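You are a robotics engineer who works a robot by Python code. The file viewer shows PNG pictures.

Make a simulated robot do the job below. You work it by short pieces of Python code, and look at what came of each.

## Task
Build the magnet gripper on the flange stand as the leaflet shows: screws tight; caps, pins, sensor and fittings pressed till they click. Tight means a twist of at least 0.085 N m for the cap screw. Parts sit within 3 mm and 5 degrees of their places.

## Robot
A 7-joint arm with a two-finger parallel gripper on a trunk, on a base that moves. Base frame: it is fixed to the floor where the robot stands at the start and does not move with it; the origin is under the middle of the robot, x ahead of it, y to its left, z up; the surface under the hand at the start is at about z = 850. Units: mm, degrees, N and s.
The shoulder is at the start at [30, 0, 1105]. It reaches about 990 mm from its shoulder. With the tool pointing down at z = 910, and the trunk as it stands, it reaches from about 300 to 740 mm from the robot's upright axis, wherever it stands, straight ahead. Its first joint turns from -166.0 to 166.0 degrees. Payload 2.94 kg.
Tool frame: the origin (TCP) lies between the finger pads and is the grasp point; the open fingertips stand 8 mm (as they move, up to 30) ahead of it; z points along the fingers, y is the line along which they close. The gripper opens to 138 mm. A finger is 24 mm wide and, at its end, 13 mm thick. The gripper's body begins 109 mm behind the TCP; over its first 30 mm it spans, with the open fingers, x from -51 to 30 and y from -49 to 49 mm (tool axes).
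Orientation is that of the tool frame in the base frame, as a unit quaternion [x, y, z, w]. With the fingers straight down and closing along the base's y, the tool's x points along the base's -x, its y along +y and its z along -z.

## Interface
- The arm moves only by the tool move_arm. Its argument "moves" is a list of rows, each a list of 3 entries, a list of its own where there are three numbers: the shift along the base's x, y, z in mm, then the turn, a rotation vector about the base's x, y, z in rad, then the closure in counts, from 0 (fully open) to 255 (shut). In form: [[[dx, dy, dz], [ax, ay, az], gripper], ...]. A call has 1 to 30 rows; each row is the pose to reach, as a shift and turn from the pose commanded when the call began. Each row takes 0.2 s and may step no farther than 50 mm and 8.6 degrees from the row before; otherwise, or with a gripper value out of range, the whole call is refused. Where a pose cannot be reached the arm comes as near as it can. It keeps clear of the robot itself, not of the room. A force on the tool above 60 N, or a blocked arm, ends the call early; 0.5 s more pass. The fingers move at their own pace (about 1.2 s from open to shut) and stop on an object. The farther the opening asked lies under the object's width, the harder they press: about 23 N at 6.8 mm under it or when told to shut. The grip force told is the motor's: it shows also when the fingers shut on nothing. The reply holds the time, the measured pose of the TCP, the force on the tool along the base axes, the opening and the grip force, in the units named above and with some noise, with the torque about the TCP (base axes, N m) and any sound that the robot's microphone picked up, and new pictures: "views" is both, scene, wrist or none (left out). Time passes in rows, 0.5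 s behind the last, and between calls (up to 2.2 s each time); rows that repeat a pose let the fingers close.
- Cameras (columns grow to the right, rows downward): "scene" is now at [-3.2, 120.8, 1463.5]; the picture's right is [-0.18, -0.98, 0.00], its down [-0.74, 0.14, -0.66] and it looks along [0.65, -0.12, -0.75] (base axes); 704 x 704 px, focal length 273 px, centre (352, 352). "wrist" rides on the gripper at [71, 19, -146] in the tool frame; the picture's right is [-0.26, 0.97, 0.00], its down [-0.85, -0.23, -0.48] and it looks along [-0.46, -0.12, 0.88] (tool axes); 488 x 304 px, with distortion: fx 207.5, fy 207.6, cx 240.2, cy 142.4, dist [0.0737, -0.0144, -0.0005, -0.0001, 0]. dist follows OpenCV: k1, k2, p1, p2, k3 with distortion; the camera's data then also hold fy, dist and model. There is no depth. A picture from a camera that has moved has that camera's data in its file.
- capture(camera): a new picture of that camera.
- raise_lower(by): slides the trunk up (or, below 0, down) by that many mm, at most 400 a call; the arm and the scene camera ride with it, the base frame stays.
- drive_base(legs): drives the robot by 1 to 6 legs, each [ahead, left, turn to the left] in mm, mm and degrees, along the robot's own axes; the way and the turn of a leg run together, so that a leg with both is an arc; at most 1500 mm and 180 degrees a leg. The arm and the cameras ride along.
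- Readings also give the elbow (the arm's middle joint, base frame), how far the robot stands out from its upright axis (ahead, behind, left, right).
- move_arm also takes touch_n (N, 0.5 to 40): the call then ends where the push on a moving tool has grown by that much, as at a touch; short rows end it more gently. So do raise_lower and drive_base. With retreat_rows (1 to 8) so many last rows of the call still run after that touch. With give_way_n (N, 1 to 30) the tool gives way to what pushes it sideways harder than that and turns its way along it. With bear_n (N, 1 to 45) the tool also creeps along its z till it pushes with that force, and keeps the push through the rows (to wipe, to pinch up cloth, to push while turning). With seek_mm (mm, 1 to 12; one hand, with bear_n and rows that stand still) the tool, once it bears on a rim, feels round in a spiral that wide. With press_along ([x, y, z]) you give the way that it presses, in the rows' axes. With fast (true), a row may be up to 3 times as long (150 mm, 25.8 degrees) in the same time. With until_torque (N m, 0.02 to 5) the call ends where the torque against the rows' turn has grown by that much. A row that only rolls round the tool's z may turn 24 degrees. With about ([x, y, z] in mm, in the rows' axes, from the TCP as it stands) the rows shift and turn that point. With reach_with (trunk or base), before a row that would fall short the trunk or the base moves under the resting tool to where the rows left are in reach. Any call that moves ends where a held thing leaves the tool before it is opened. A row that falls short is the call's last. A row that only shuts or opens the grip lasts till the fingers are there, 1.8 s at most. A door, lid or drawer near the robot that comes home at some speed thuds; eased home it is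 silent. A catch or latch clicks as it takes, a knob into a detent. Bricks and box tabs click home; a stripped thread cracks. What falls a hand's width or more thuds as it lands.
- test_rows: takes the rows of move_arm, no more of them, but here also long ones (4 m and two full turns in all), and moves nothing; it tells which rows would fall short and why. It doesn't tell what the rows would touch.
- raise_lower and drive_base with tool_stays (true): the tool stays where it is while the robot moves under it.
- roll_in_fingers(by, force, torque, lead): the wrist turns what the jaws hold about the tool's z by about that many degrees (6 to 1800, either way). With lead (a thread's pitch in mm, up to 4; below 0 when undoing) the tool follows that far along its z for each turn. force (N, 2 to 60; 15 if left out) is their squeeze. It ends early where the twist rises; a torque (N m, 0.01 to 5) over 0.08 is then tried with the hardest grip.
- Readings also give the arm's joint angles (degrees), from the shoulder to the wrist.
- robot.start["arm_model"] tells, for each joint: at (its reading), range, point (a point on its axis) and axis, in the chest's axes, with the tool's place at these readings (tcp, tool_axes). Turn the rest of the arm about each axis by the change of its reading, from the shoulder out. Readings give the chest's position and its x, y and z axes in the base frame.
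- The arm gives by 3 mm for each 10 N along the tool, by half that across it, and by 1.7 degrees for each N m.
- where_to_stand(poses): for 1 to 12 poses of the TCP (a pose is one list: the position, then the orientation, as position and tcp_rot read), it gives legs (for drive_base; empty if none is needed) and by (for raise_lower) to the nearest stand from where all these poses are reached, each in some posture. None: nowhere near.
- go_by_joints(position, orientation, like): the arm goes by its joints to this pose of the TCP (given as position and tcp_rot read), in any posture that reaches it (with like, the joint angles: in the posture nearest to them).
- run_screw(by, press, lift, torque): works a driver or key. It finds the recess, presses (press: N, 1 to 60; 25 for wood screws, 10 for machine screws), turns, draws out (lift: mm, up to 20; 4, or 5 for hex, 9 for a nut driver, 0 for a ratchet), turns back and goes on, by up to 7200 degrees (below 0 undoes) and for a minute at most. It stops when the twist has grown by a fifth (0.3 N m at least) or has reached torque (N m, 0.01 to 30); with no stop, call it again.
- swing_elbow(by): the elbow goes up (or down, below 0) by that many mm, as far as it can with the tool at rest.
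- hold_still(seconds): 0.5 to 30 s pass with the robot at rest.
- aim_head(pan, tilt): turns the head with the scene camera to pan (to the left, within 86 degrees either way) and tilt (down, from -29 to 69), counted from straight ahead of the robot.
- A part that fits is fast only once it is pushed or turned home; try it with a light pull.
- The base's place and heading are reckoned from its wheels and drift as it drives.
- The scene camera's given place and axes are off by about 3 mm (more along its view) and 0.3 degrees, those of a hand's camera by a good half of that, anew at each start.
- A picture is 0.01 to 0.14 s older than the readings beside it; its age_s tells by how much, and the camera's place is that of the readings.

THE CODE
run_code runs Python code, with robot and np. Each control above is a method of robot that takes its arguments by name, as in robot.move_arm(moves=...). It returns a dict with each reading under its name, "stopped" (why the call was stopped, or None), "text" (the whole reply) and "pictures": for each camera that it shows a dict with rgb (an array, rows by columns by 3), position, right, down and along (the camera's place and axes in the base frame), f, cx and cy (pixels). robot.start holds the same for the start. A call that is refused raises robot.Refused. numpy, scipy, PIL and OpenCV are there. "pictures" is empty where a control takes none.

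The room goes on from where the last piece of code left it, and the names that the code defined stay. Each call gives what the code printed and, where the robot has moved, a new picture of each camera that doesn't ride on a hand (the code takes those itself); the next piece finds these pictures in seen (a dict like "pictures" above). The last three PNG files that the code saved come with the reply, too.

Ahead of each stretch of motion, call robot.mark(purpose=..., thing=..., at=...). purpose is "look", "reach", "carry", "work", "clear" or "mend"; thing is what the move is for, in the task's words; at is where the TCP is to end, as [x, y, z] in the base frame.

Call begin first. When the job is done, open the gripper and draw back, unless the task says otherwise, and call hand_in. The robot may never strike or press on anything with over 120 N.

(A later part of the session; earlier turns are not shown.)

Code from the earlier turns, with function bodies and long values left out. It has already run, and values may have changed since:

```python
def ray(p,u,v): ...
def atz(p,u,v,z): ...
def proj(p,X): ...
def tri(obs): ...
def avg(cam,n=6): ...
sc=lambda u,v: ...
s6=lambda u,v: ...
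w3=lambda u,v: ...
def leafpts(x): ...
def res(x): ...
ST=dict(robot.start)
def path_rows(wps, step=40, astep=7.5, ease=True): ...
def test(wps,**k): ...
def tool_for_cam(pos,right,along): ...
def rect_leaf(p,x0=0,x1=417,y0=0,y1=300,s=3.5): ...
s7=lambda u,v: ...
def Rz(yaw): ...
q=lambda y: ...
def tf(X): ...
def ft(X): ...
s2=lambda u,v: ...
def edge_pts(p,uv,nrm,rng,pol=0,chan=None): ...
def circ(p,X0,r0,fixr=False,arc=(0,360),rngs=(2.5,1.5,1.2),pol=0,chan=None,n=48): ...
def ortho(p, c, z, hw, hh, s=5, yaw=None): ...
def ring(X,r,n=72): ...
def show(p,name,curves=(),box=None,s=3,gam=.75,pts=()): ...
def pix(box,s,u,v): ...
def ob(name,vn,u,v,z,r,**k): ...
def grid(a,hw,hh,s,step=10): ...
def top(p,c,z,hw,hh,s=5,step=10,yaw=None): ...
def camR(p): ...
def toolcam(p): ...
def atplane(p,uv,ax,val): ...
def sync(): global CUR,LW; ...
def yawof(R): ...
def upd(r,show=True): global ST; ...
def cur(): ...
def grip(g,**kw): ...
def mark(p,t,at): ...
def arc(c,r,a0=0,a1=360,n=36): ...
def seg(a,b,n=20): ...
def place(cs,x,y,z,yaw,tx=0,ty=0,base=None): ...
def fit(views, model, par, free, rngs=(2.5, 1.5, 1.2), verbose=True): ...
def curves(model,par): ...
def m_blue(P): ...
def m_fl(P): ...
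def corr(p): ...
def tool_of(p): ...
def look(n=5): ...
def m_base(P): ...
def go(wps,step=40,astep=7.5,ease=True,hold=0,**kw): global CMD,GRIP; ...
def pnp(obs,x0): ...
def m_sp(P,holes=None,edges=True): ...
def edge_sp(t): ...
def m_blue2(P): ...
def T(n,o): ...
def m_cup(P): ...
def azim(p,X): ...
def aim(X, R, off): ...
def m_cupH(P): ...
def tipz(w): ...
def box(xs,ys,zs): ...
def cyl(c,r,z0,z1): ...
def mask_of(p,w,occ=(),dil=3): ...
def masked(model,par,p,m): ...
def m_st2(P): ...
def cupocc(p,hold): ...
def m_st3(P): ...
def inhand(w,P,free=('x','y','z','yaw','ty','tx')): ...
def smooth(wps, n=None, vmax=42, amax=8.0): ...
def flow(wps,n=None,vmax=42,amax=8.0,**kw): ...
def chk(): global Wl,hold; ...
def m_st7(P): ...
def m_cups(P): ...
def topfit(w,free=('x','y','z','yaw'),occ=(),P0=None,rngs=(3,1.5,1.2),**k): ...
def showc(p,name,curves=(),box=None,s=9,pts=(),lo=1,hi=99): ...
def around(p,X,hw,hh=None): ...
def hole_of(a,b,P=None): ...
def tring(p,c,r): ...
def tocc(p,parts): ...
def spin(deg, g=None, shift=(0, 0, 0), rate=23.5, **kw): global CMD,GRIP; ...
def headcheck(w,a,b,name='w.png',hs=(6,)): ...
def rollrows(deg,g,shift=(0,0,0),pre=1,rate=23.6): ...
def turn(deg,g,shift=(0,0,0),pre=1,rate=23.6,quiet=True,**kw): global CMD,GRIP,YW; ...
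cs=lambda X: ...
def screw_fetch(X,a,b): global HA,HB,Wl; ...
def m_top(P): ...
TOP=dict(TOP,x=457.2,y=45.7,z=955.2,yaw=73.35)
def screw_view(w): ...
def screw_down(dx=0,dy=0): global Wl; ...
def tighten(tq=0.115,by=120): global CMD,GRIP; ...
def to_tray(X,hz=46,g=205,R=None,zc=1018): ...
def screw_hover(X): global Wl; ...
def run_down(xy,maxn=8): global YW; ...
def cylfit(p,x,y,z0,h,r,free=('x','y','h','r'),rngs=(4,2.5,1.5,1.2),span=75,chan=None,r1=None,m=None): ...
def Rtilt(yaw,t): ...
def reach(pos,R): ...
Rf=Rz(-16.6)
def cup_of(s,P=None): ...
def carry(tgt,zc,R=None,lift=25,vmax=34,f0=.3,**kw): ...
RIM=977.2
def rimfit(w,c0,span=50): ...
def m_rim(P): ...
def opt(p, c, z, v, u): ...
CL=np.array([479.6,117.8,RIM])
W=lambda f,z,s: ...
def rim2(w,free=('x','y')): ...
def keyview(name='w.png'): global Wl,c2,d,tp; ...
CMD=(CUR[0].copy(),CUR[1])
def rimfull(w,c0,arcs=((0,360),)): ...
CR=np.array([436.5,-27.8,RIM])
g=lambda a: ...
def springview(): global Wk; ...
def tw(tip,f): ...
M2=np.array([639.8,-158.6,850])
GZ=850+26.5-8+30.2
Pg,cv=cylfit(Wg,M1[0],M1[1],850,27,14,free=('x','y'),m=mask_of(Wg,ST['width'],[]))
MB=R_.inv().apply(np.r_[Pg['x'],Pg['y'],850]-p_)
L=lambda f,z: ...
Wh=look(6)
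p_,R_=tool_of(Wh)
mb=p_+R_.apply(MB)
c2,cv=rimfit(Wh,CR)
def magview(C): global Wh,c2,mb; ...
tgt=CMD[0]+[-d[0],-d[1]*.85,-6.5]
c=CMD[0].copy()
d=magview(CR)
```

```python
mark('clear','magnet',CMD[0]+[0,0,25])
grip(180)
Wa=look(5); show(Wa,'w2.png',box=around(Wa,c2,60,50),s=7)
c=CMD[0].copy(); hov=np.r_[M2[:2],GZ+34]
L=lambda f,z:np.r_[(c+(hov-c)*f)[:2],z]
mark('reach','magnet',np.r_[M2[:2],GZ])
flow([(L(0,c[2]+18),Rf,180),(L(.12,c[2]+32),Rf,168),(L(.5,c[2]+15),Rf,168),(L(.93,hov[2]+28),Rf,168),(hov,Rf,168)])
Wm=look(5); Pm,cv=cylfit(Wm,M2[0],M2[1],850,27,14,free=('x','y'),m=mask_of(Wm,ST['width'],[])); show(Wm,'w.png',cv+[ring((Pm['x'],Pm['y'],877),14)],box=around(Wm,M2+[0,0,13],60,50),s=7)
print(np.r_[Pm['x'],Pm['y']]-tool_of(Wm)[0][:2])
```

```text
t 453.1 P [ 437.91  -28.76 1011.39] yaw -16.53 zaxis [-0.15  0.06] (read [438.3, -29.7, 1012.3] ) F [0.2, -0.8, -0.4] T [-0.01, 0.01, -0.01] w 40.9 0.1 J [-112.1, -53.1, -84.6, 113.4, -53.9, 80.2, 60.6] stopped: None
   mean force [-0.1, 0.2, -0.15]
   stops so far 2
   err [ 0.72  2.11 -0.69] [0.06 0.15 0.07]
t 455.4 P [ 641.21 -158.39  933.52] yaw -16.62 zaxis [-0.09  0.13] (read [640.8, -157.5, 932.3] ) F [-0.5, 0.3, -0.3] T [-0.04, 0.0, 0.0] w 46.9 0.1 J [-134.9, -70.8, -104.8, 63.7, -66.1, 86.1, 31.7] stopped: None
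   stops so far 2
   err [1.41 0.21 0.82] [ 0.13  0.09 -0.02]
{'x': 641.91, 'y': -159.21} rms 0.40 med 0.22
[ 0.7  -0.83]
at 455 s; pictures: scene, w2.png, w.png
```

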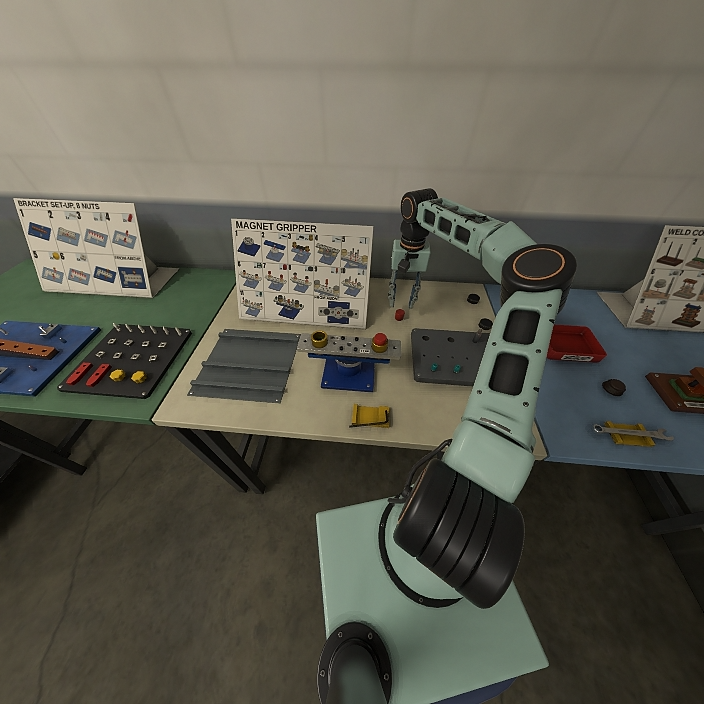

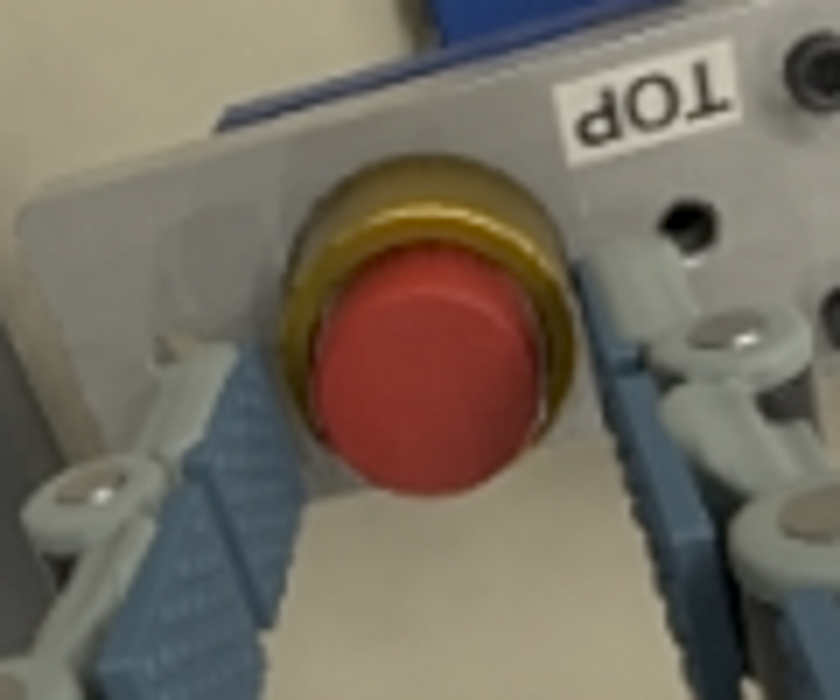

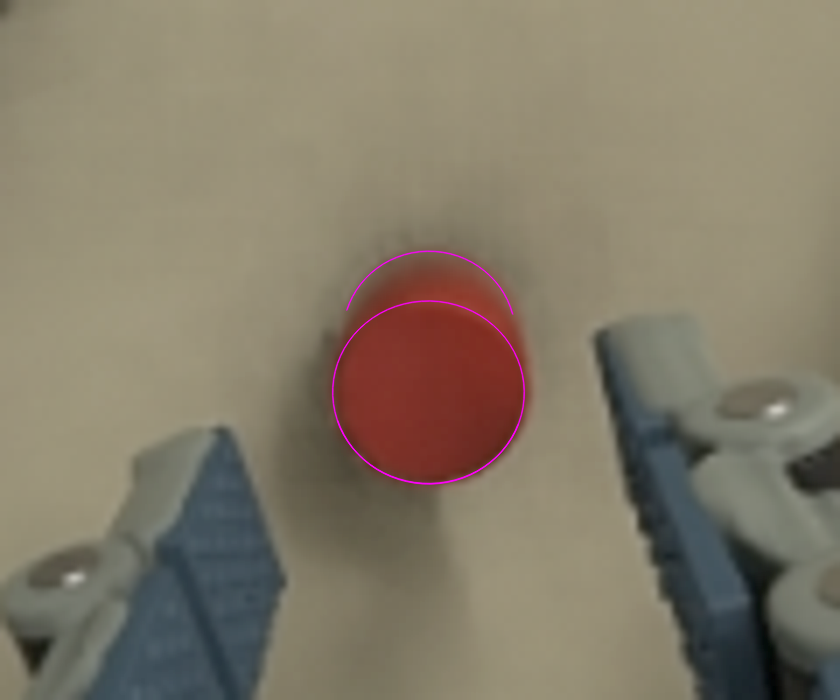

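```python
d=np.r_[Pm['x'],Pm['y']]-tool_of(Wm)[0][:2]
tgt=np.r_[CMD[0][:2]+d*.5+[-.3,-.3],GZ]
go([(tgt+[0,0,12],Rf,176),(tgt,Rf,180)],step=24)
grip(255)
Wg=look(5); p_,R_=tool_of(Wg)
Pg,cv=cylfit(Wg,p_[0],p_[1],850,27,14,free=('x','y'),m=mask_of(Wg,ST['width'],[])); show(Wg,'w2.png',cv+[ring((Pg['x'],Pg['y'],877),14)],box=around(Wg,M2+[0,0,13],60,50),s=7)
MB=R_.inv().apply(np.r_[Pg['x'],Pg['y'],850]-p_); print('in tool',MB)
assert 27<ST['width']<32 and np.linalg.norm(MB[:2])<4
tgt=np.r_[CL[:2],RIM+8]-Rf.apply(MB)+[0,-1.2,0]; c=CMD[0].copy()
mark('carry','magnet',tgt-[0,0,23])
flow([(c+[0,0,25],),([615,-145,980],),([545,-55,1040],),([497,65,1050],),(tgt+[1,-4,9],),(tgt,)],vmax=34)
d=magview(CL)
```

```text
t 456.2 P [ 640.01 -156.59  898.79] yaw -16.49 zaxis [-0.09  0.03] (read [639.5, -157.5, 896.8] ) F [-0.1, -0.3, 0.1] T [0.04, 0.01, -0.01] w 40.8 0.0 J [-134.4, -73.1, -106.4, 65.6, -67.6, 82.9, 32.7] stopped: None
   stops so far 2
   err [0.16 2.72 0.09] [0.03 0.09 0.11]
t 456.7 P [ 640.02 -156.74  898.8 ] yaw -16.49 zaxis [-0.08  0.01] (read [639.5, -157.5, 896.8] ) F [0.9, 0.0, -1.2] T [0.01, 0.0, -0.01] w 29.4 22.7 J [-134.4, -73.0, -106.4, 65.6, -67.6, 82.9, 32.7] stopped: None
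   mean force [-0.16, 0.16, 0.11]
   stops so far 2
   err [0.17 2.57 0.1 ] [0.01 0.08 0.11]
{'x': 641.31, 'y': -156.97} rms 0.35 med 0.24
in tool [-1.37  0.16 48.8 ]
t 460.0 P [ 480.13  118.88 1034.13] yaw -16.46 zaxis [-0.09 -0.03] (read [477.9, 118.4, 1033.9] ) F [-0.4, 0.1, -1.5] T [0.02, 0.0, -0.03] w 29.4 22.7 J [-138.9, -51.0, -91.2, 100.7, -51.5, 82.4, 73.0] stopped: None
   stops so far 2
   err [1.89 2.04 0.12] [-0.03  0.09  0.14]
{'x': 480.59, 'y': 117.41} rms 0.25 med 0.09
magnet-cup [0.83 1.21 8.12]
at 460 s; pictures: scene, w2.png, w.png
```

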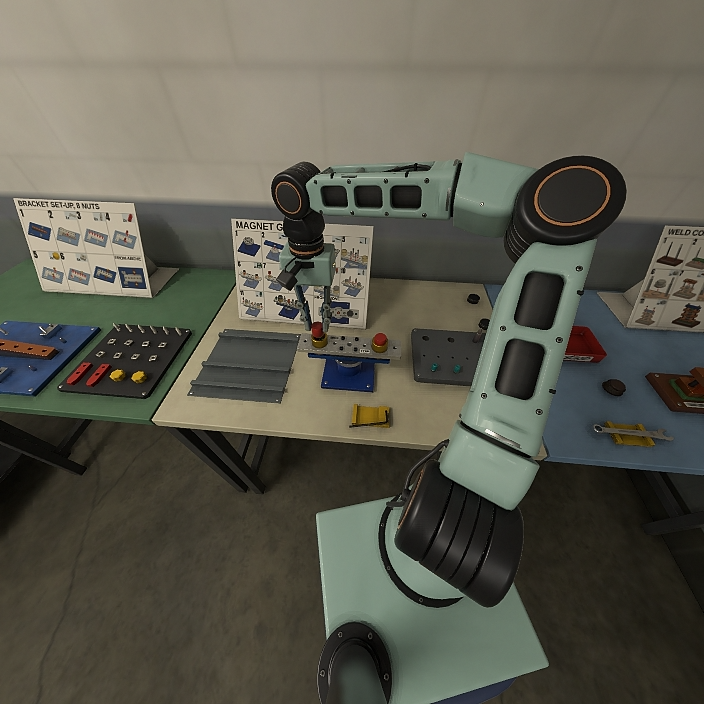

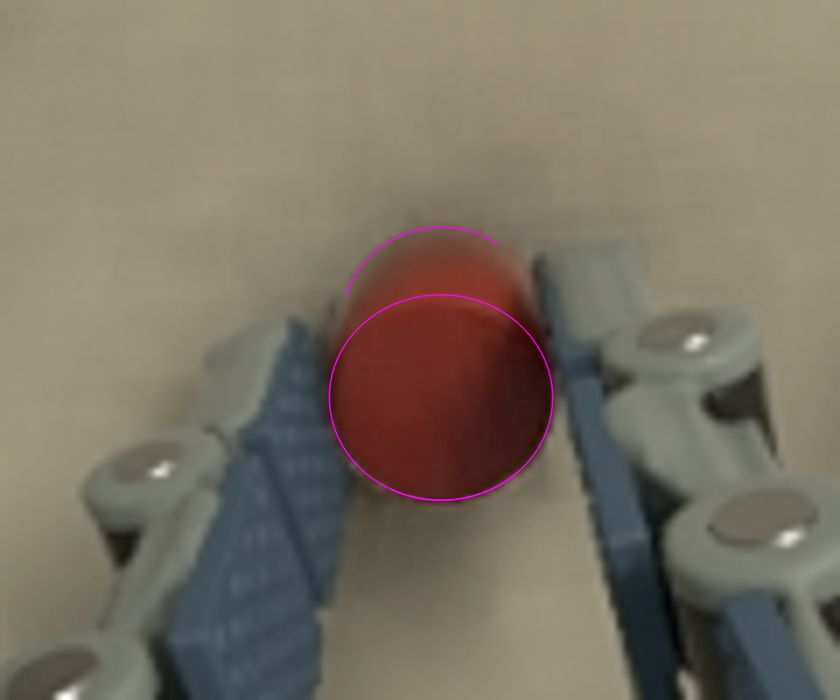

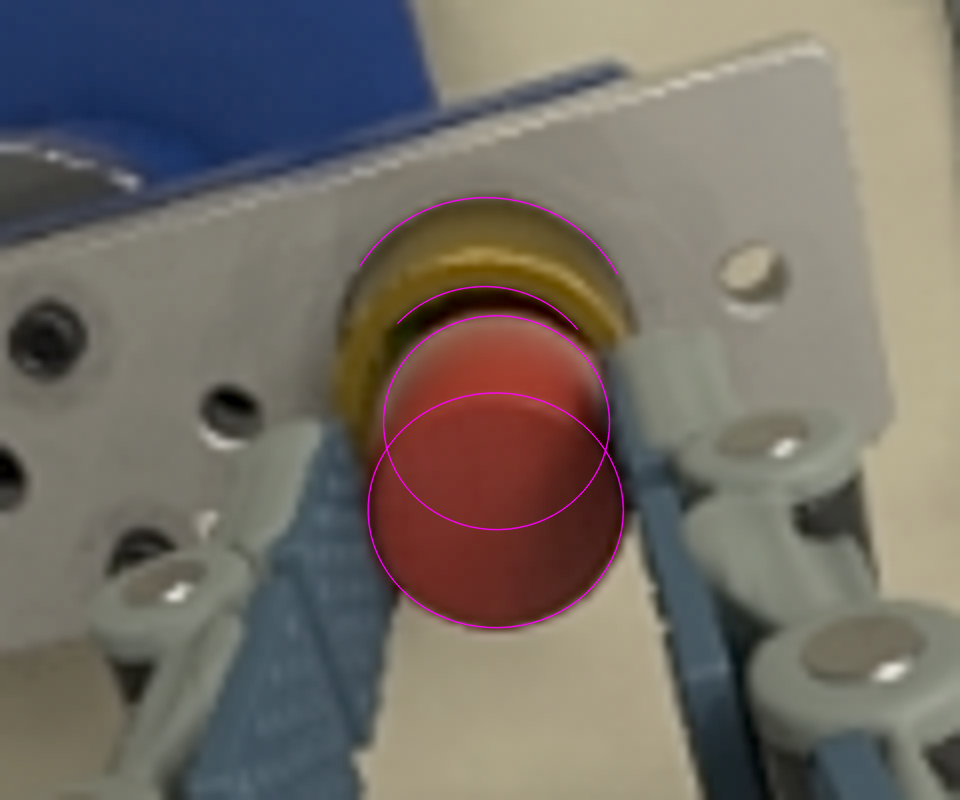

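```python
c=CMD[0].copy()
r=go([(c+[-.8*f,-1.2*f,-z],) for f,z in ((.7,3),(1,6),(1,9),(1,13),(1,17),(1,20),(1,22.5),(1,24.5))],ease=False,touch_n=4)
d=magview(CL)
```

```text
t 462.3 P [ 478.28  117.77 1010.5 ] yaw -16.53 zaxis [-0.13 -0.05] (read [477.4, 117.5, 1011.2] ) F [0.5, -0.6, 0.0] T [-0.02, -0.01, 0.0] w 29.4 22.8 J [-139.0, -51.9, -93.2, 102.9, -53.0, 79.7, 73.8] stopped: stopped in row 8: the force on the tool changed by as much as was asked; the commanded pose now lies on the row's line, as far along as the tool got
   stops so far 2
   stopped in row 8 the force on the tool changed by as much as was asked; the commanded pose now lies on the row's line, as far along as the tool got
   err [0.85 2.13 0.  ] [-0.05  0.13  0.07]
{'x': 479.41, 'y': 117.98} rms 0.36 med 0.23
magnet-cup [  0.13  -0.5  -15.51]
at 462 s; pictures: scene, w.png
```

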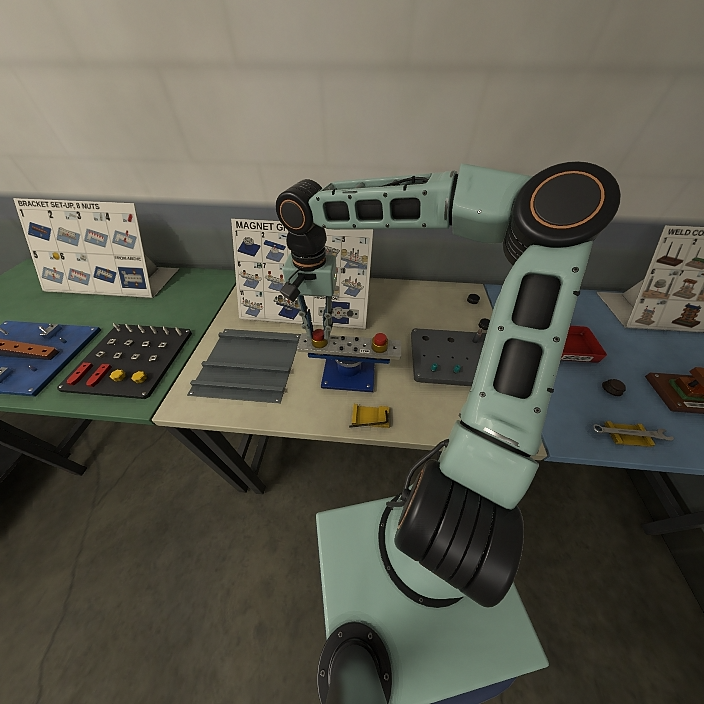

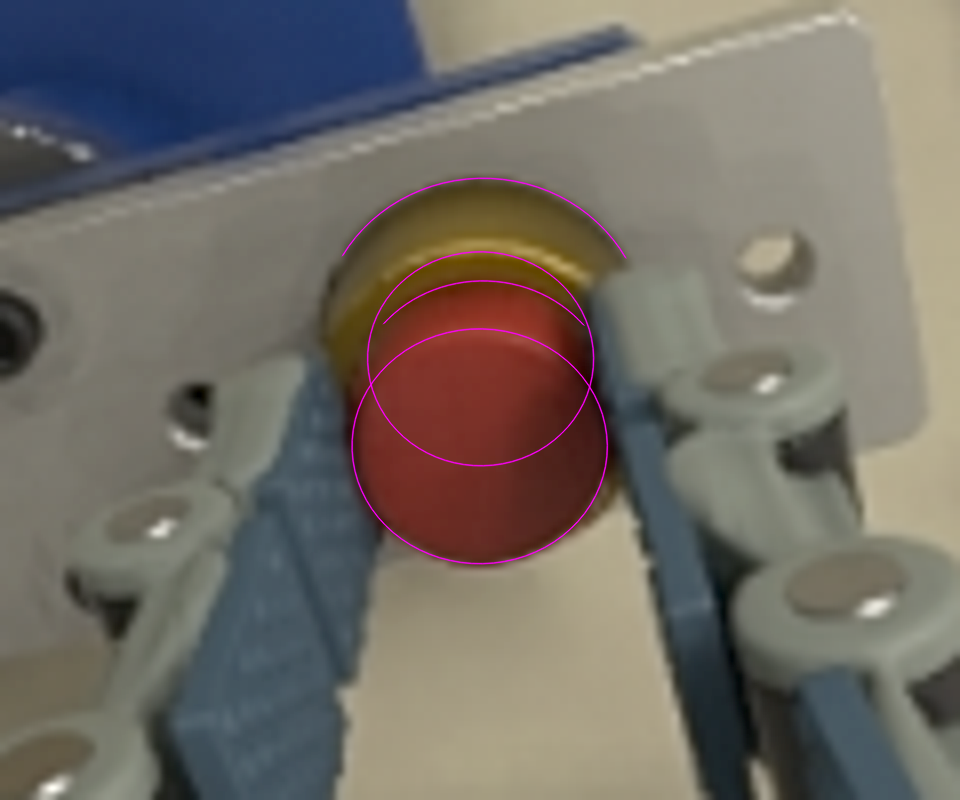

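```python
mark('clear','magnet',CMD[0]+[0,0,25])
grip(180)
Wa=look(5); show(Wa,'w2.png',box=around(Wa,c2,60,50),s=7)
C1=np.array([552,-419,850.]); CZ=850+3.5+29.5
c=CMD[0].copy(); hov=np.r_[C1[:2],CZ+36]
L=lambda f,z:np.r_[(c+(hov-c)*f)[:2],z]
wps=[(L(0,c[2]+18),Rf,180),(L(.06,c[2]+33),Rf,146),(L(.45,c[2]+28),Rf,146),(L(.8,1008),Rf,146),(L(.98,hov[2]+35),Rf,146),(hov,Rf,146)]
t=robot.test_rows(moves=path_rows(smooth(wps,vmax=46)+[(np.r_[C1[:2],CZ],Rf,146)],49.9,8.55,False))['text']; print(t)
if t.startswith('every'):
    mark('reach','cap',np.r_[C1[:2],CZ]); flow(wps,vmax=46)
    Wm=look(6); Pm,cv=cylfit(Wm,C1[0],C1[1],850,15.6,19.7,free=('x','y','r'),m=mask_of(Wm,ST['width'],[])); show(Wm,'w.png',cv,box=around(Wm,C1+[0,0,13],60,50),s=8,gam=.5)
    print(np.r_[Pm['x'],Pm['y']]-tool_of(Wm)[0][:2])
```

```text
t 462.9 P [ 478.27  117.75 1010.5 ] yaw -16.52 zaxis [-0.13 -0.06] (read [477.3, 117.5, 1011.2] ) F [1.0, -0.6, -0.2] T [-0.01, 0.02, 0.04] w 40.8 0.1 J [-138.9, -51.9, -93.2, 102.9, -53.0, 79.7, 73.8] stopped: None
   mean force [-0.01, 0.17, -0.16]
   stops so far 2
   err [ 0.83  2.11 -0.  ] [-0.06  0.13  0.08]
every row is in reach
t 466.6 P [ 552.61 -416.4   918.55] yaw -16.59 zaxis [-0.14  0.15] (read [552.3, -417.4, 919.4] ) F [0.1, 1.1, -0.5] T [-0.01, 0.03, -0.01] w 58.9 0.1 J [-118.3, -75.0, -106.5, 48.7, -67.9, 88.1, 0.9] stopped: None
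   stops so far 2
   err [ 0.61  2.6  -0.45] [0.15 0.14 0.01]
{'x': 553.04, 'y': -420.19, 'r': 19.28} rms 0.18 med 0.08
[ 0.43 -3.78]
at 467 s; pictures: scene, w2.png, w.png
```

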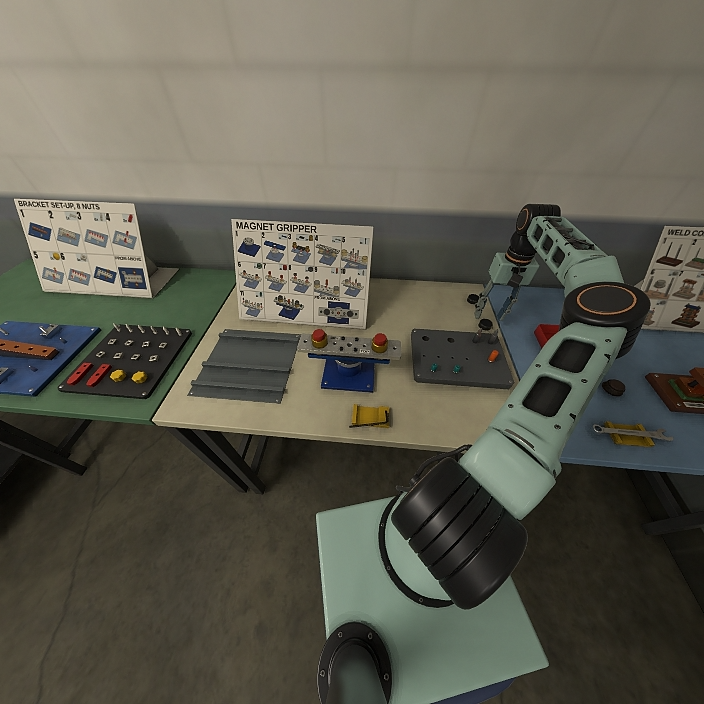

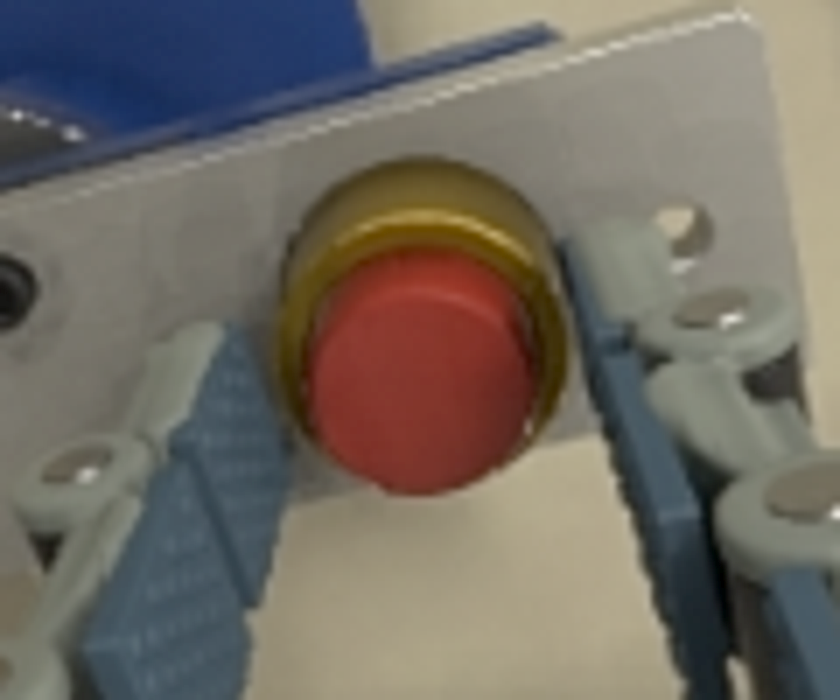

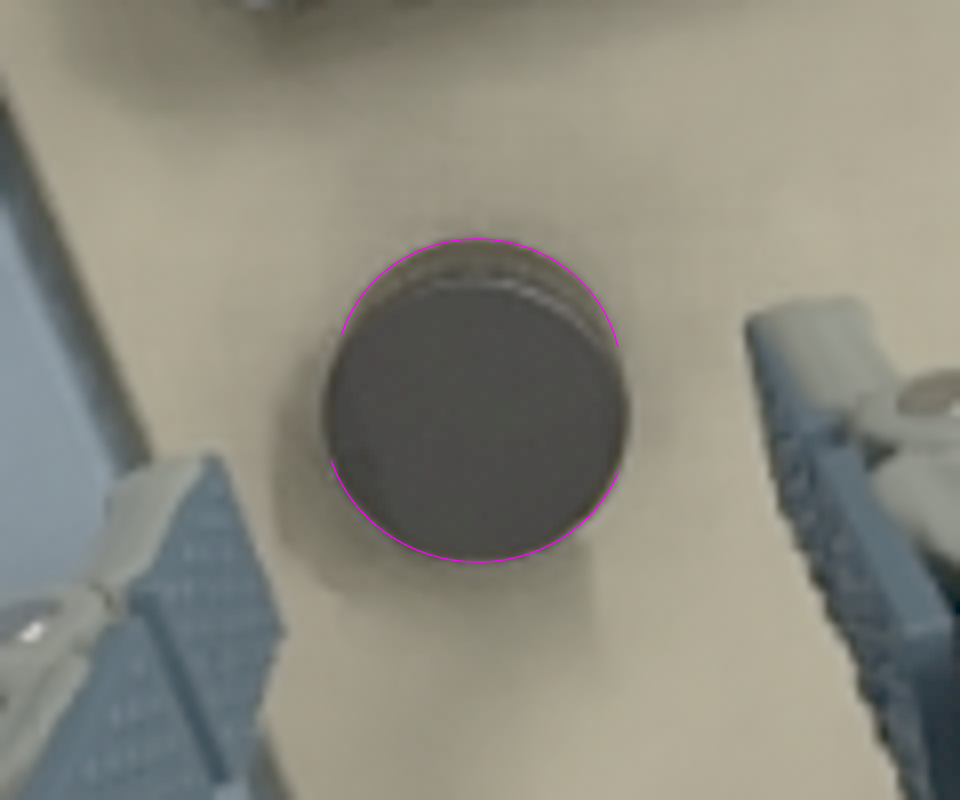

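```python
W70=Wm; show(Wm,'w2.png',s=2)
CZ=884.2
d=np.r_[Pm['x'],Pm['y']]-tool_of(Wm)[0][:2]
tgt=np.r_[CMD[0][:2]+d,CZ]
go([(tgt+[0,0,14],Rf,152),(tgt+[0,0,4],Rf,156),(tgt,Rf,158)],step=24,ease=False)
grip(255)
Wg=look(6); p_,R_=tool_of(Wg)
Pg,cv=cylfit(Wg,p_[0],p_[1],850,15.6,19.3,free=('x','y'),m=mask_of(Wg,ST['width'],[])); show(Wg,'w.png',cv+[ring((Pg['x'],Pg['y'],865.6),19.3)],box=around(Wg,C1+[0,0,13],60,50),s=7,gam=.5)
MB=R_.inv().apply(np.r_[Pg['x'],Pg['y'],850]-p_); print('in tool',MB)
```

```text
t 467.8 P [ 552.69 -420.62  885.48] yaw -16.48 zaxis [-0.18 -0.11] (read [553.4, -421.6, 885.1] ) F [-0.8, -0.4, 0.0] T [0.01, 0.01, 0.01] w 51.9 0.1 J [-118.3, -76.8, -109.6, 49.1, -67.2, 84.6, 0.6] stopped: None
   stops so far 2
   err [0.26 2.16 1.28] [-0.11  0.18  0.12]
t 468.8 P [ 552.7  -420.62  885.49] yaw -16.48 zaxis [-0.17 -0.11] (read [553.5, -421.6, 885.2] ) F [-1.1, 0.3, 0.3] T [-0.01, 0.03, 0.0] w 39.5 22.6 J [-118.3, -76.8, -109.5, 49.1, -67.2, 84.6, 0.6] stopped: None
   mean force [-0.21, 0.03, -0.06]
   stops so far 2
   err [0.27 2.16 1.29] [-0.11  0.17  0.12]
{'x': 553.35, 'y': -420.69} rms 0.24 med 0.15
in tool [-0.72  0.22 35.48]
at 469 s; pictures: scene, w2.png, w.png
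```

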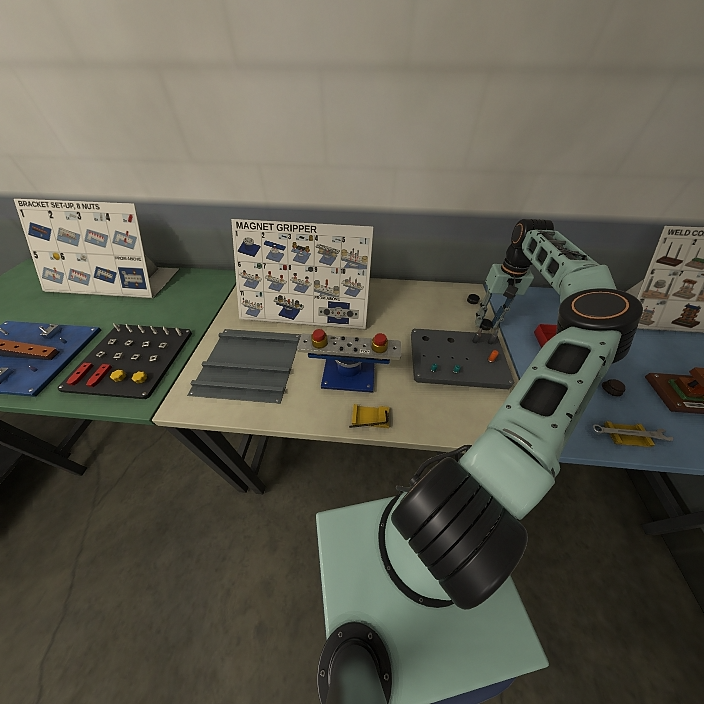

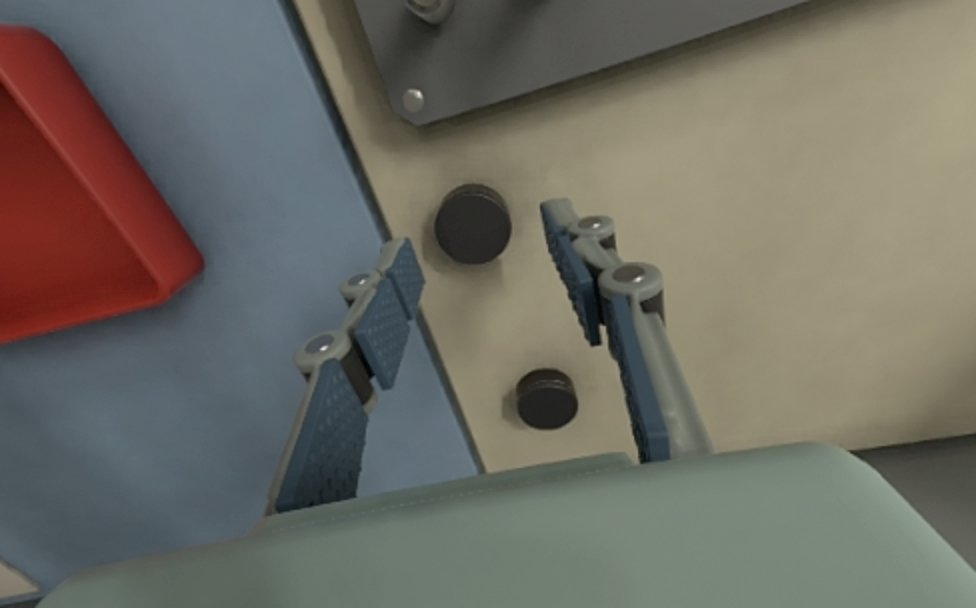

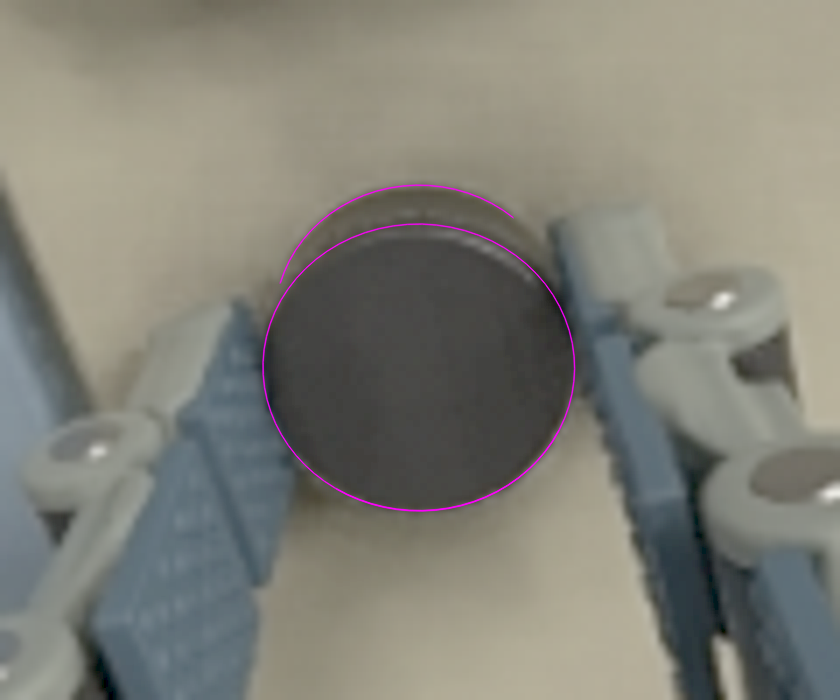

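```python
def capview(C,name='w.png'):
    global Wh,mb,c2
    Wh=look(6); p_,R_=tool_of(Wh); mb=p_+R_.apply(MB)
    a=azim(Wh,C)+180
    def mod(P): return place([arc((0,0,TOP['z']-RIM),20.7,a-60,a+60,30)],P['x'],P['y'],P['z'],0)
    P=fit(Wh,mod,dict(x=C[0],y=C[1],z=RIM),['x','y'],rngs=(3,1.5,1.2)); c2=np.array([P['x'],P['y'],RIM]); cv=curves(mod,P)
    print('cap-cup',mb-c2)
    show(Wh,name,cv+[arc(mb,19.3,a-80,a+80,30),ring(mb+[0,0,15.6],19.3),arc(c2,20,a-70,a+70,30)],box=around(Wh,c2,60,50),s=8,gam=.6); return mb-c2
tgt=np.r_[CL[:2],RIM+18]-Rf.apply(MB)+[-.8,-1.8,0]; c=CMD[0].copy()
mark('carry','cap',tgt-[0,0,18])
flow([(c+[0,0,28],),([552,-385,985],),([535,-210,1040],),([505,25,1050],),(tgt+[1,-5,10],),(tgt,)],vmax=42)
d=capview(CL)
```

```text
t 472.8 P [ 479.08  117.05 1030.8 ] yaw -16.56 zaxis [-0.12 -0.04] (read [478.1, 116.3, 1031.1] ) F [0.1, -0.8, -0.6] T [0.02, -0.01, 0.02] w 39.5 22.6 J [-139.3, -45.7, -96.6, 101.0, -46.6, 77.7, 69.3] stopped: None
   stops so far 2
   err [1.04 1.05 0.12] [-0.04  0.12  0.04]
{'x': 479.82, 'y': 116.13} rms 0.13 med 0.08
cap-cup [-0.05  0.9  18.12]
Traceback (most recent call last):
  File "code129", line 12, in <module>
    d=capview(CL)
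  File "code129", line 8, in capview
    show(Wh,name,cv+[arc(mb,19.3,a-80,a+80,30),ring(mb+[0,0,15.6],19.3),arc(c2,20,a-70,a+70,30)],box=around(Wh,c2,60,50),s=8,gam=.6); return mb-c2
    ~~~~^^^^^^^^^^^^^^^^^^^^^^^^^^^^^^^^^^^^^^^^^^^^^^^^^^^^^^^^^^^^^^^^^^^^^^^^^^^^^^^^^^^^^^^^^^^^^^^^^^^^^^^^^^^^^^^^^^^^^^^^^^^^
  File "code11", line 42, in show
    for C in curves: cv2.polylines(a,[np.round(cv(C)*16).astype(np.int32)],False,(255,0,255),1,cv2.LINE_AA,4)
                                               ~~^^^
  File "code11", line 41, in <lambda>
    cv=lambda C:(proj(p,C)+.5-np.array(box[:2]))*s-.5
                 ~~~~~~~~~~~~^~~~~~~~~~~~~~~~~~
ValueError: operands could not be broadcast together with shapes (2,2,30) (2,)
at 473 s; pictures: scene
```

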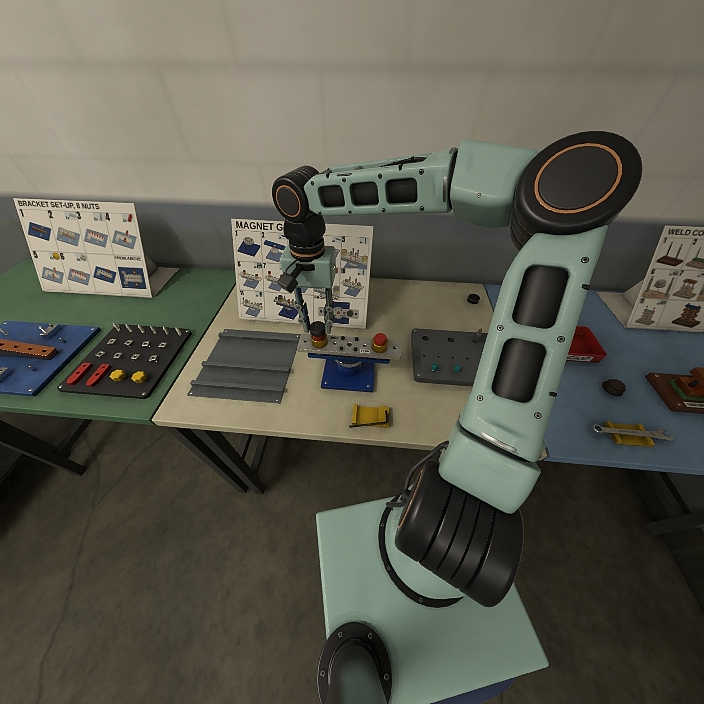

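```python
def capview(C,name='w.png'):
    global Wh,mb,c2
    Wh=look(6); p_,R_=tool_of(Wh); mb=p_+R_.apply(MB)
    a=azim(Wh,C)+180
    def mod(P): return place([arc((0,0,TOP['z']-RIM),20.7,a-60,a+60,30)],P['x'],P['y'],P['z'],0)
    P=fit(Wh,mod,dict(x=C[0],y=C[1],z=RIM),['x','y'],rngs=(3,1.5,1.2)); c2=np.array([P['x'],P['y'],RIM]); cv=curves(mod,P)
    print('cap-cup',mb-c2)
    show(Wh,name,cv+[arc(mb,19.3,a-80,a+80,30)[0],ring(mb+[0,0,15.6],19.3),arc(c2,20,a-70,a+70,30)[0]],box=around(Wh,c2,60,50),s=8,gam=.6); return mb-c2
d=capview(CL)
```

```text
{'x': 479.83, 'y': 116.12} rms 0.13 med 0.08
cap-cup [-0.06  0.9  18.12]
at 473 s; pictures: w.png
```

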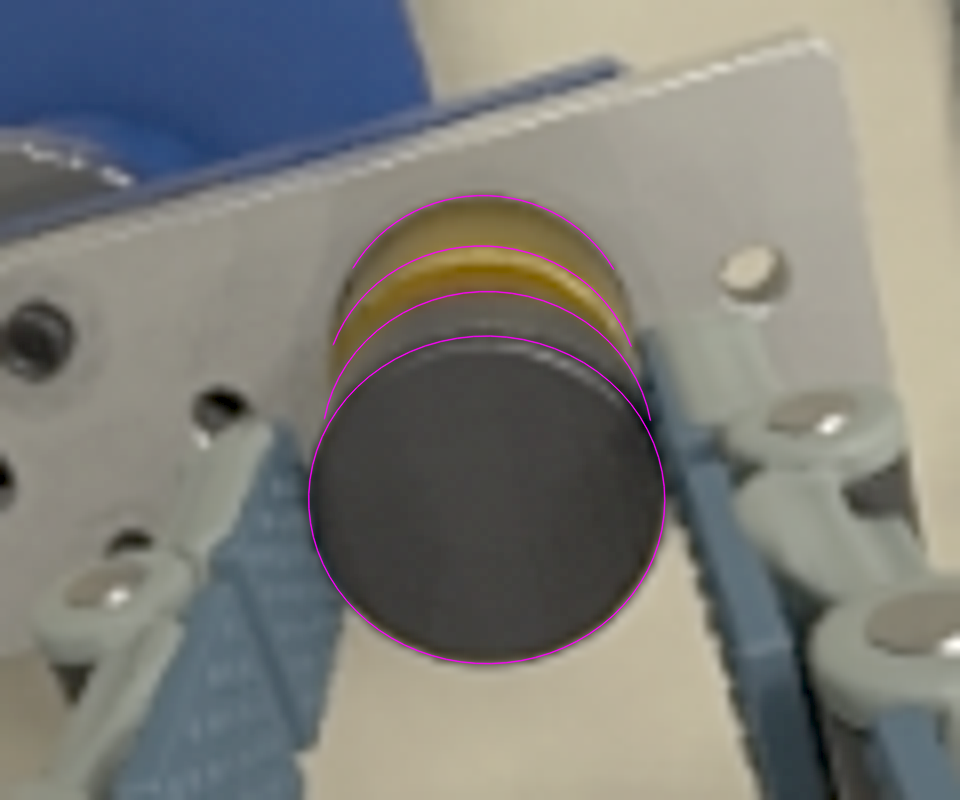

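```python
c=CMD[0].copy()
r=go([(c+[0,-.8*f,-z],) for f,z in ((.7,3),(1,6),(1,9),(1,12),(1,15),(1,17.5),(1,20),(1,22))],ease=False,touch_n=5)
d=capview(CL)
```

```text
t 474.9 P [ 478.6   116.87 1013.5 ] yaw -16.59 zaxis [-0.1   0.13] (read [479.4, 116.9, 1012.8] ) F [1.1, 2.8, -3.4] T [0.08, -0.03, 0.02] w 39.5 22.3 J [-139.4, -46.4, -97.8, 102.6, -47.6, 75.6, 69.8] stopped: stopped in row 8: the force on the tool changed by as much as was asked; the commanded pose now lies on the row's line, as far along as the tool got
   heard snap
   stops so far 2
   stopped in row 8 the force on the tool changed by as much as was asked; the commanded pose now lies on the row's line, as far along as the tool got
   err [0.55 1.67 0.  ] [0.13 0.1  0.01]
{'x': 479.09, 'y': 117.17} rms 0.09 med 0.06
cap-cup [ 0.2  -0.21  0.81]
at 475 s; pictures: scene, w.png
```

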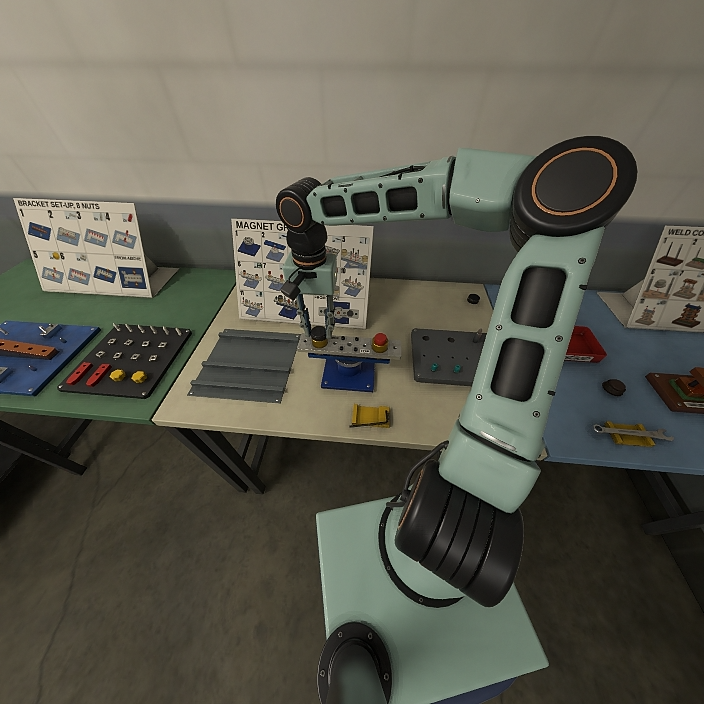

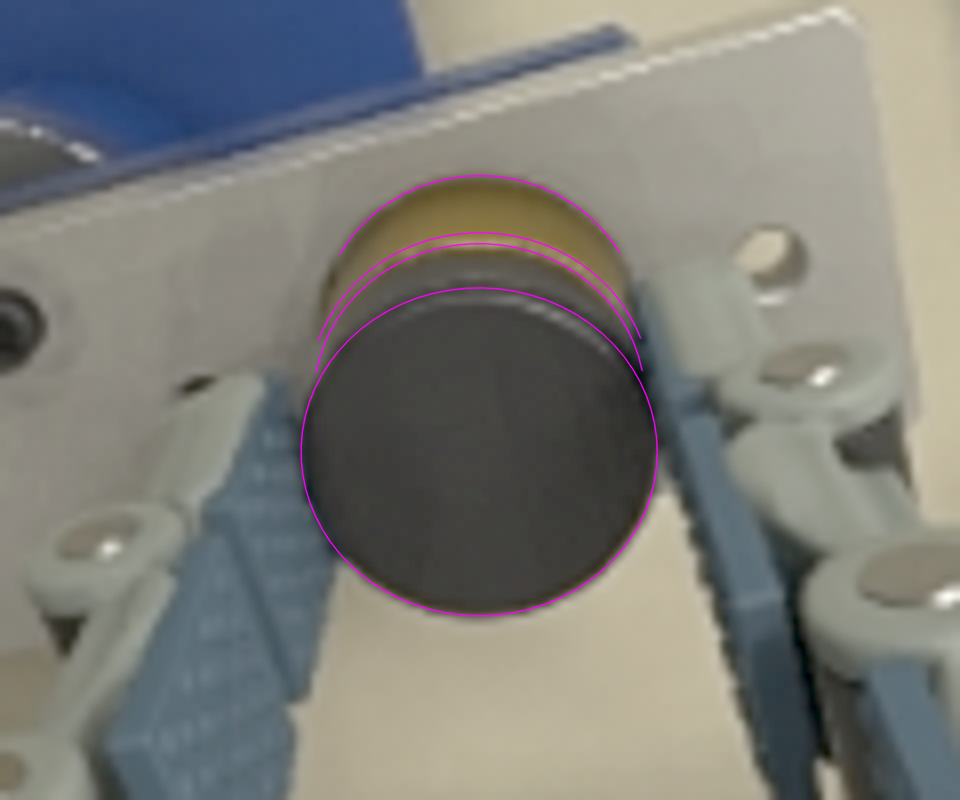

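```python
def pull(dz=2.5,n=6):
    c=CMD[0].copy(); mark('work',THING,c+[0,0,dz])
    r=go([(c+[0,0,dz*.5],),(c+[0,0,dz],)],ease=False,hold=2); return r
THING='cap'
r=pull(2.0)
d=capview(CL)
```

```text
t 475.8 P [ 478.55  116.92 1013.52] yaw -16.57 zaxis [-0.17  0.15] (read [479.4, 116.9, 1012.8] ) F [-0.3, 3.1, -7.6] T [0.06, -0.04, 0.01] w 39.5 23.0 J [-139.4, -46.4, -97.8, 102.6, -47.6, 75.6, 69.7] stopped: None
   mean force [0.47, 2.76, -6.75]
   stops so far 2
   err [ 0.51  1.72 -1.98] [0.15 0.17 0.03]
{'x': 479.02, 'y': 117.23} rms 0.10 med 0.06
cap-cup [ 0.18 -0.22  0.83]
at 476 s; pictures: scene, w.png
```

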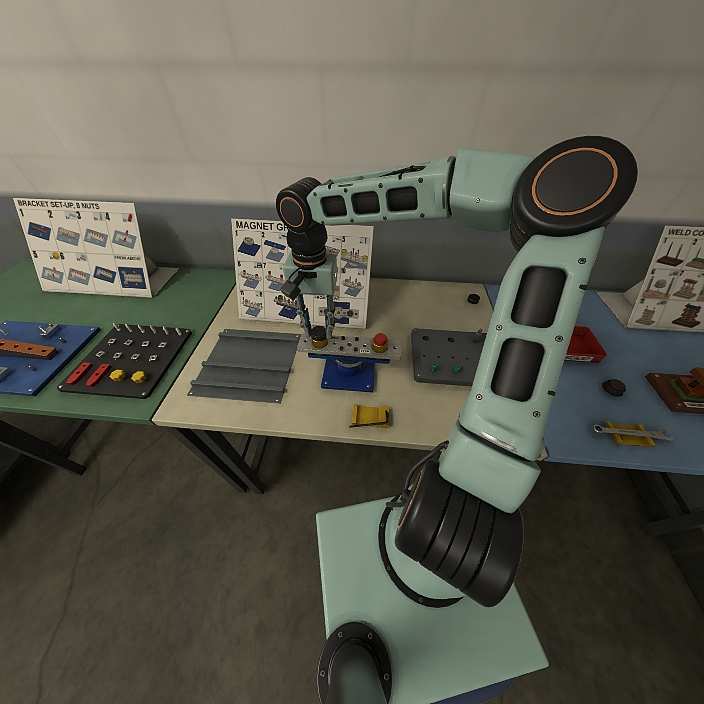

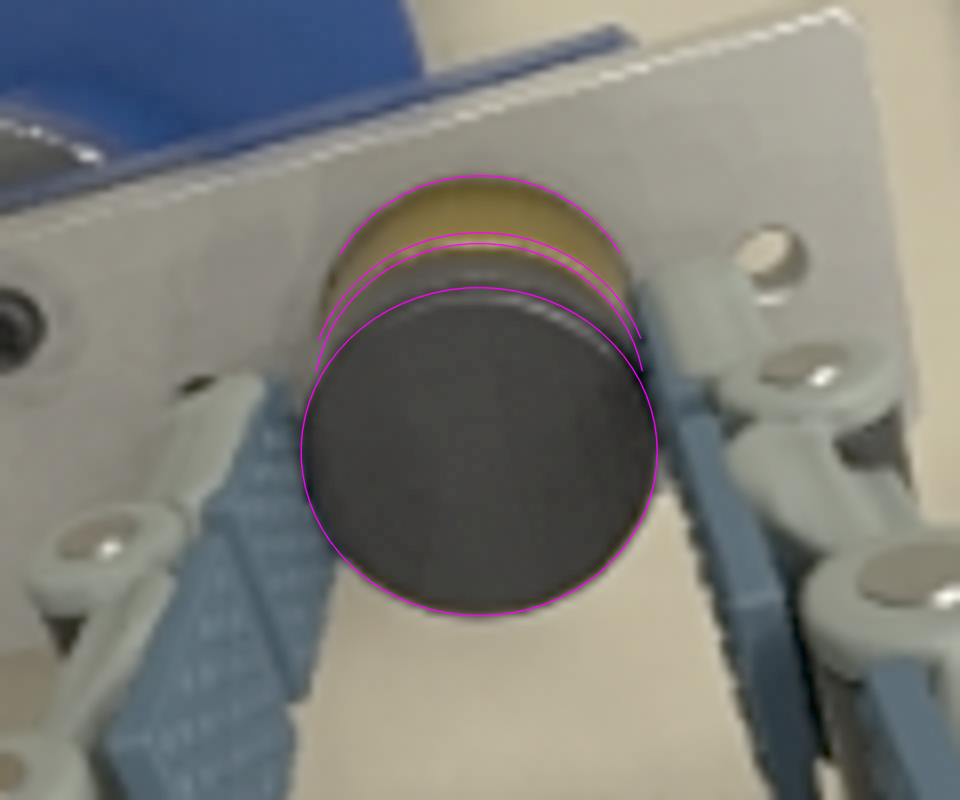

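```python
mark('clear','cap',CMD[0]+[0,0,25])
go([(CMD[0]+[0,0,-2],Rf,152)])
Wa=look(5); show(Wa,'w2.png',box=around(Wa,c2,60,50),s=7,gam=.6)
P2,cv=cylfit(W70,684,-441,850,15.6,19.3,free=('x','y'),rngs=(7,4,2,1.2)); show(W70,'w.png',cv,box=around(W70,np.array([684,-441,858]),40,30),s=9,gam=.5)
C2=np.array([P2['x'],P2['y'],850])
for t in (12,15,17,20):
    R=Rtilt(-33,t); pos=C2+[0,0,9]-R.apply([0,0,24])
    print(t,np.round(pos),reach(pos,R)[:150])
```

```text
t 476.6 P [ 479.21  116.77 1015.64] yaw -16.49 zaxis [-0.21  0.21] (read [479.6, 115.3, 1014.6] ) F [0.4, 0.3, 0.5] T [-0.01, 0.01, 0.0] w 56.0 0.1 J [-139.4, -46.4, -97.8, 102.4, -47.5, 75.8, 69.7] stopped: None
   stops so far 2
   err [1.16 1.57 2.14] [0.21 0.21 0.11]
{'x': 680.46, 'y': -444.2} rms 0.15 med 0.08
12 [ 676. -441.  882.] would fall short: row 1 (row 1: joint 2 at its end (1 is at the shoulder); short by 18.0 mm and 1.0 degrees; no clear posture reaches the last pose fr
15 [ 675. -441.  882.] every row is in reach
17 [ 675. -440.  882.] every row is in reach
20 [ 674. -440.  882.] every row is in reach
at 477 s; pictures: scene, w2.png, w.png
```

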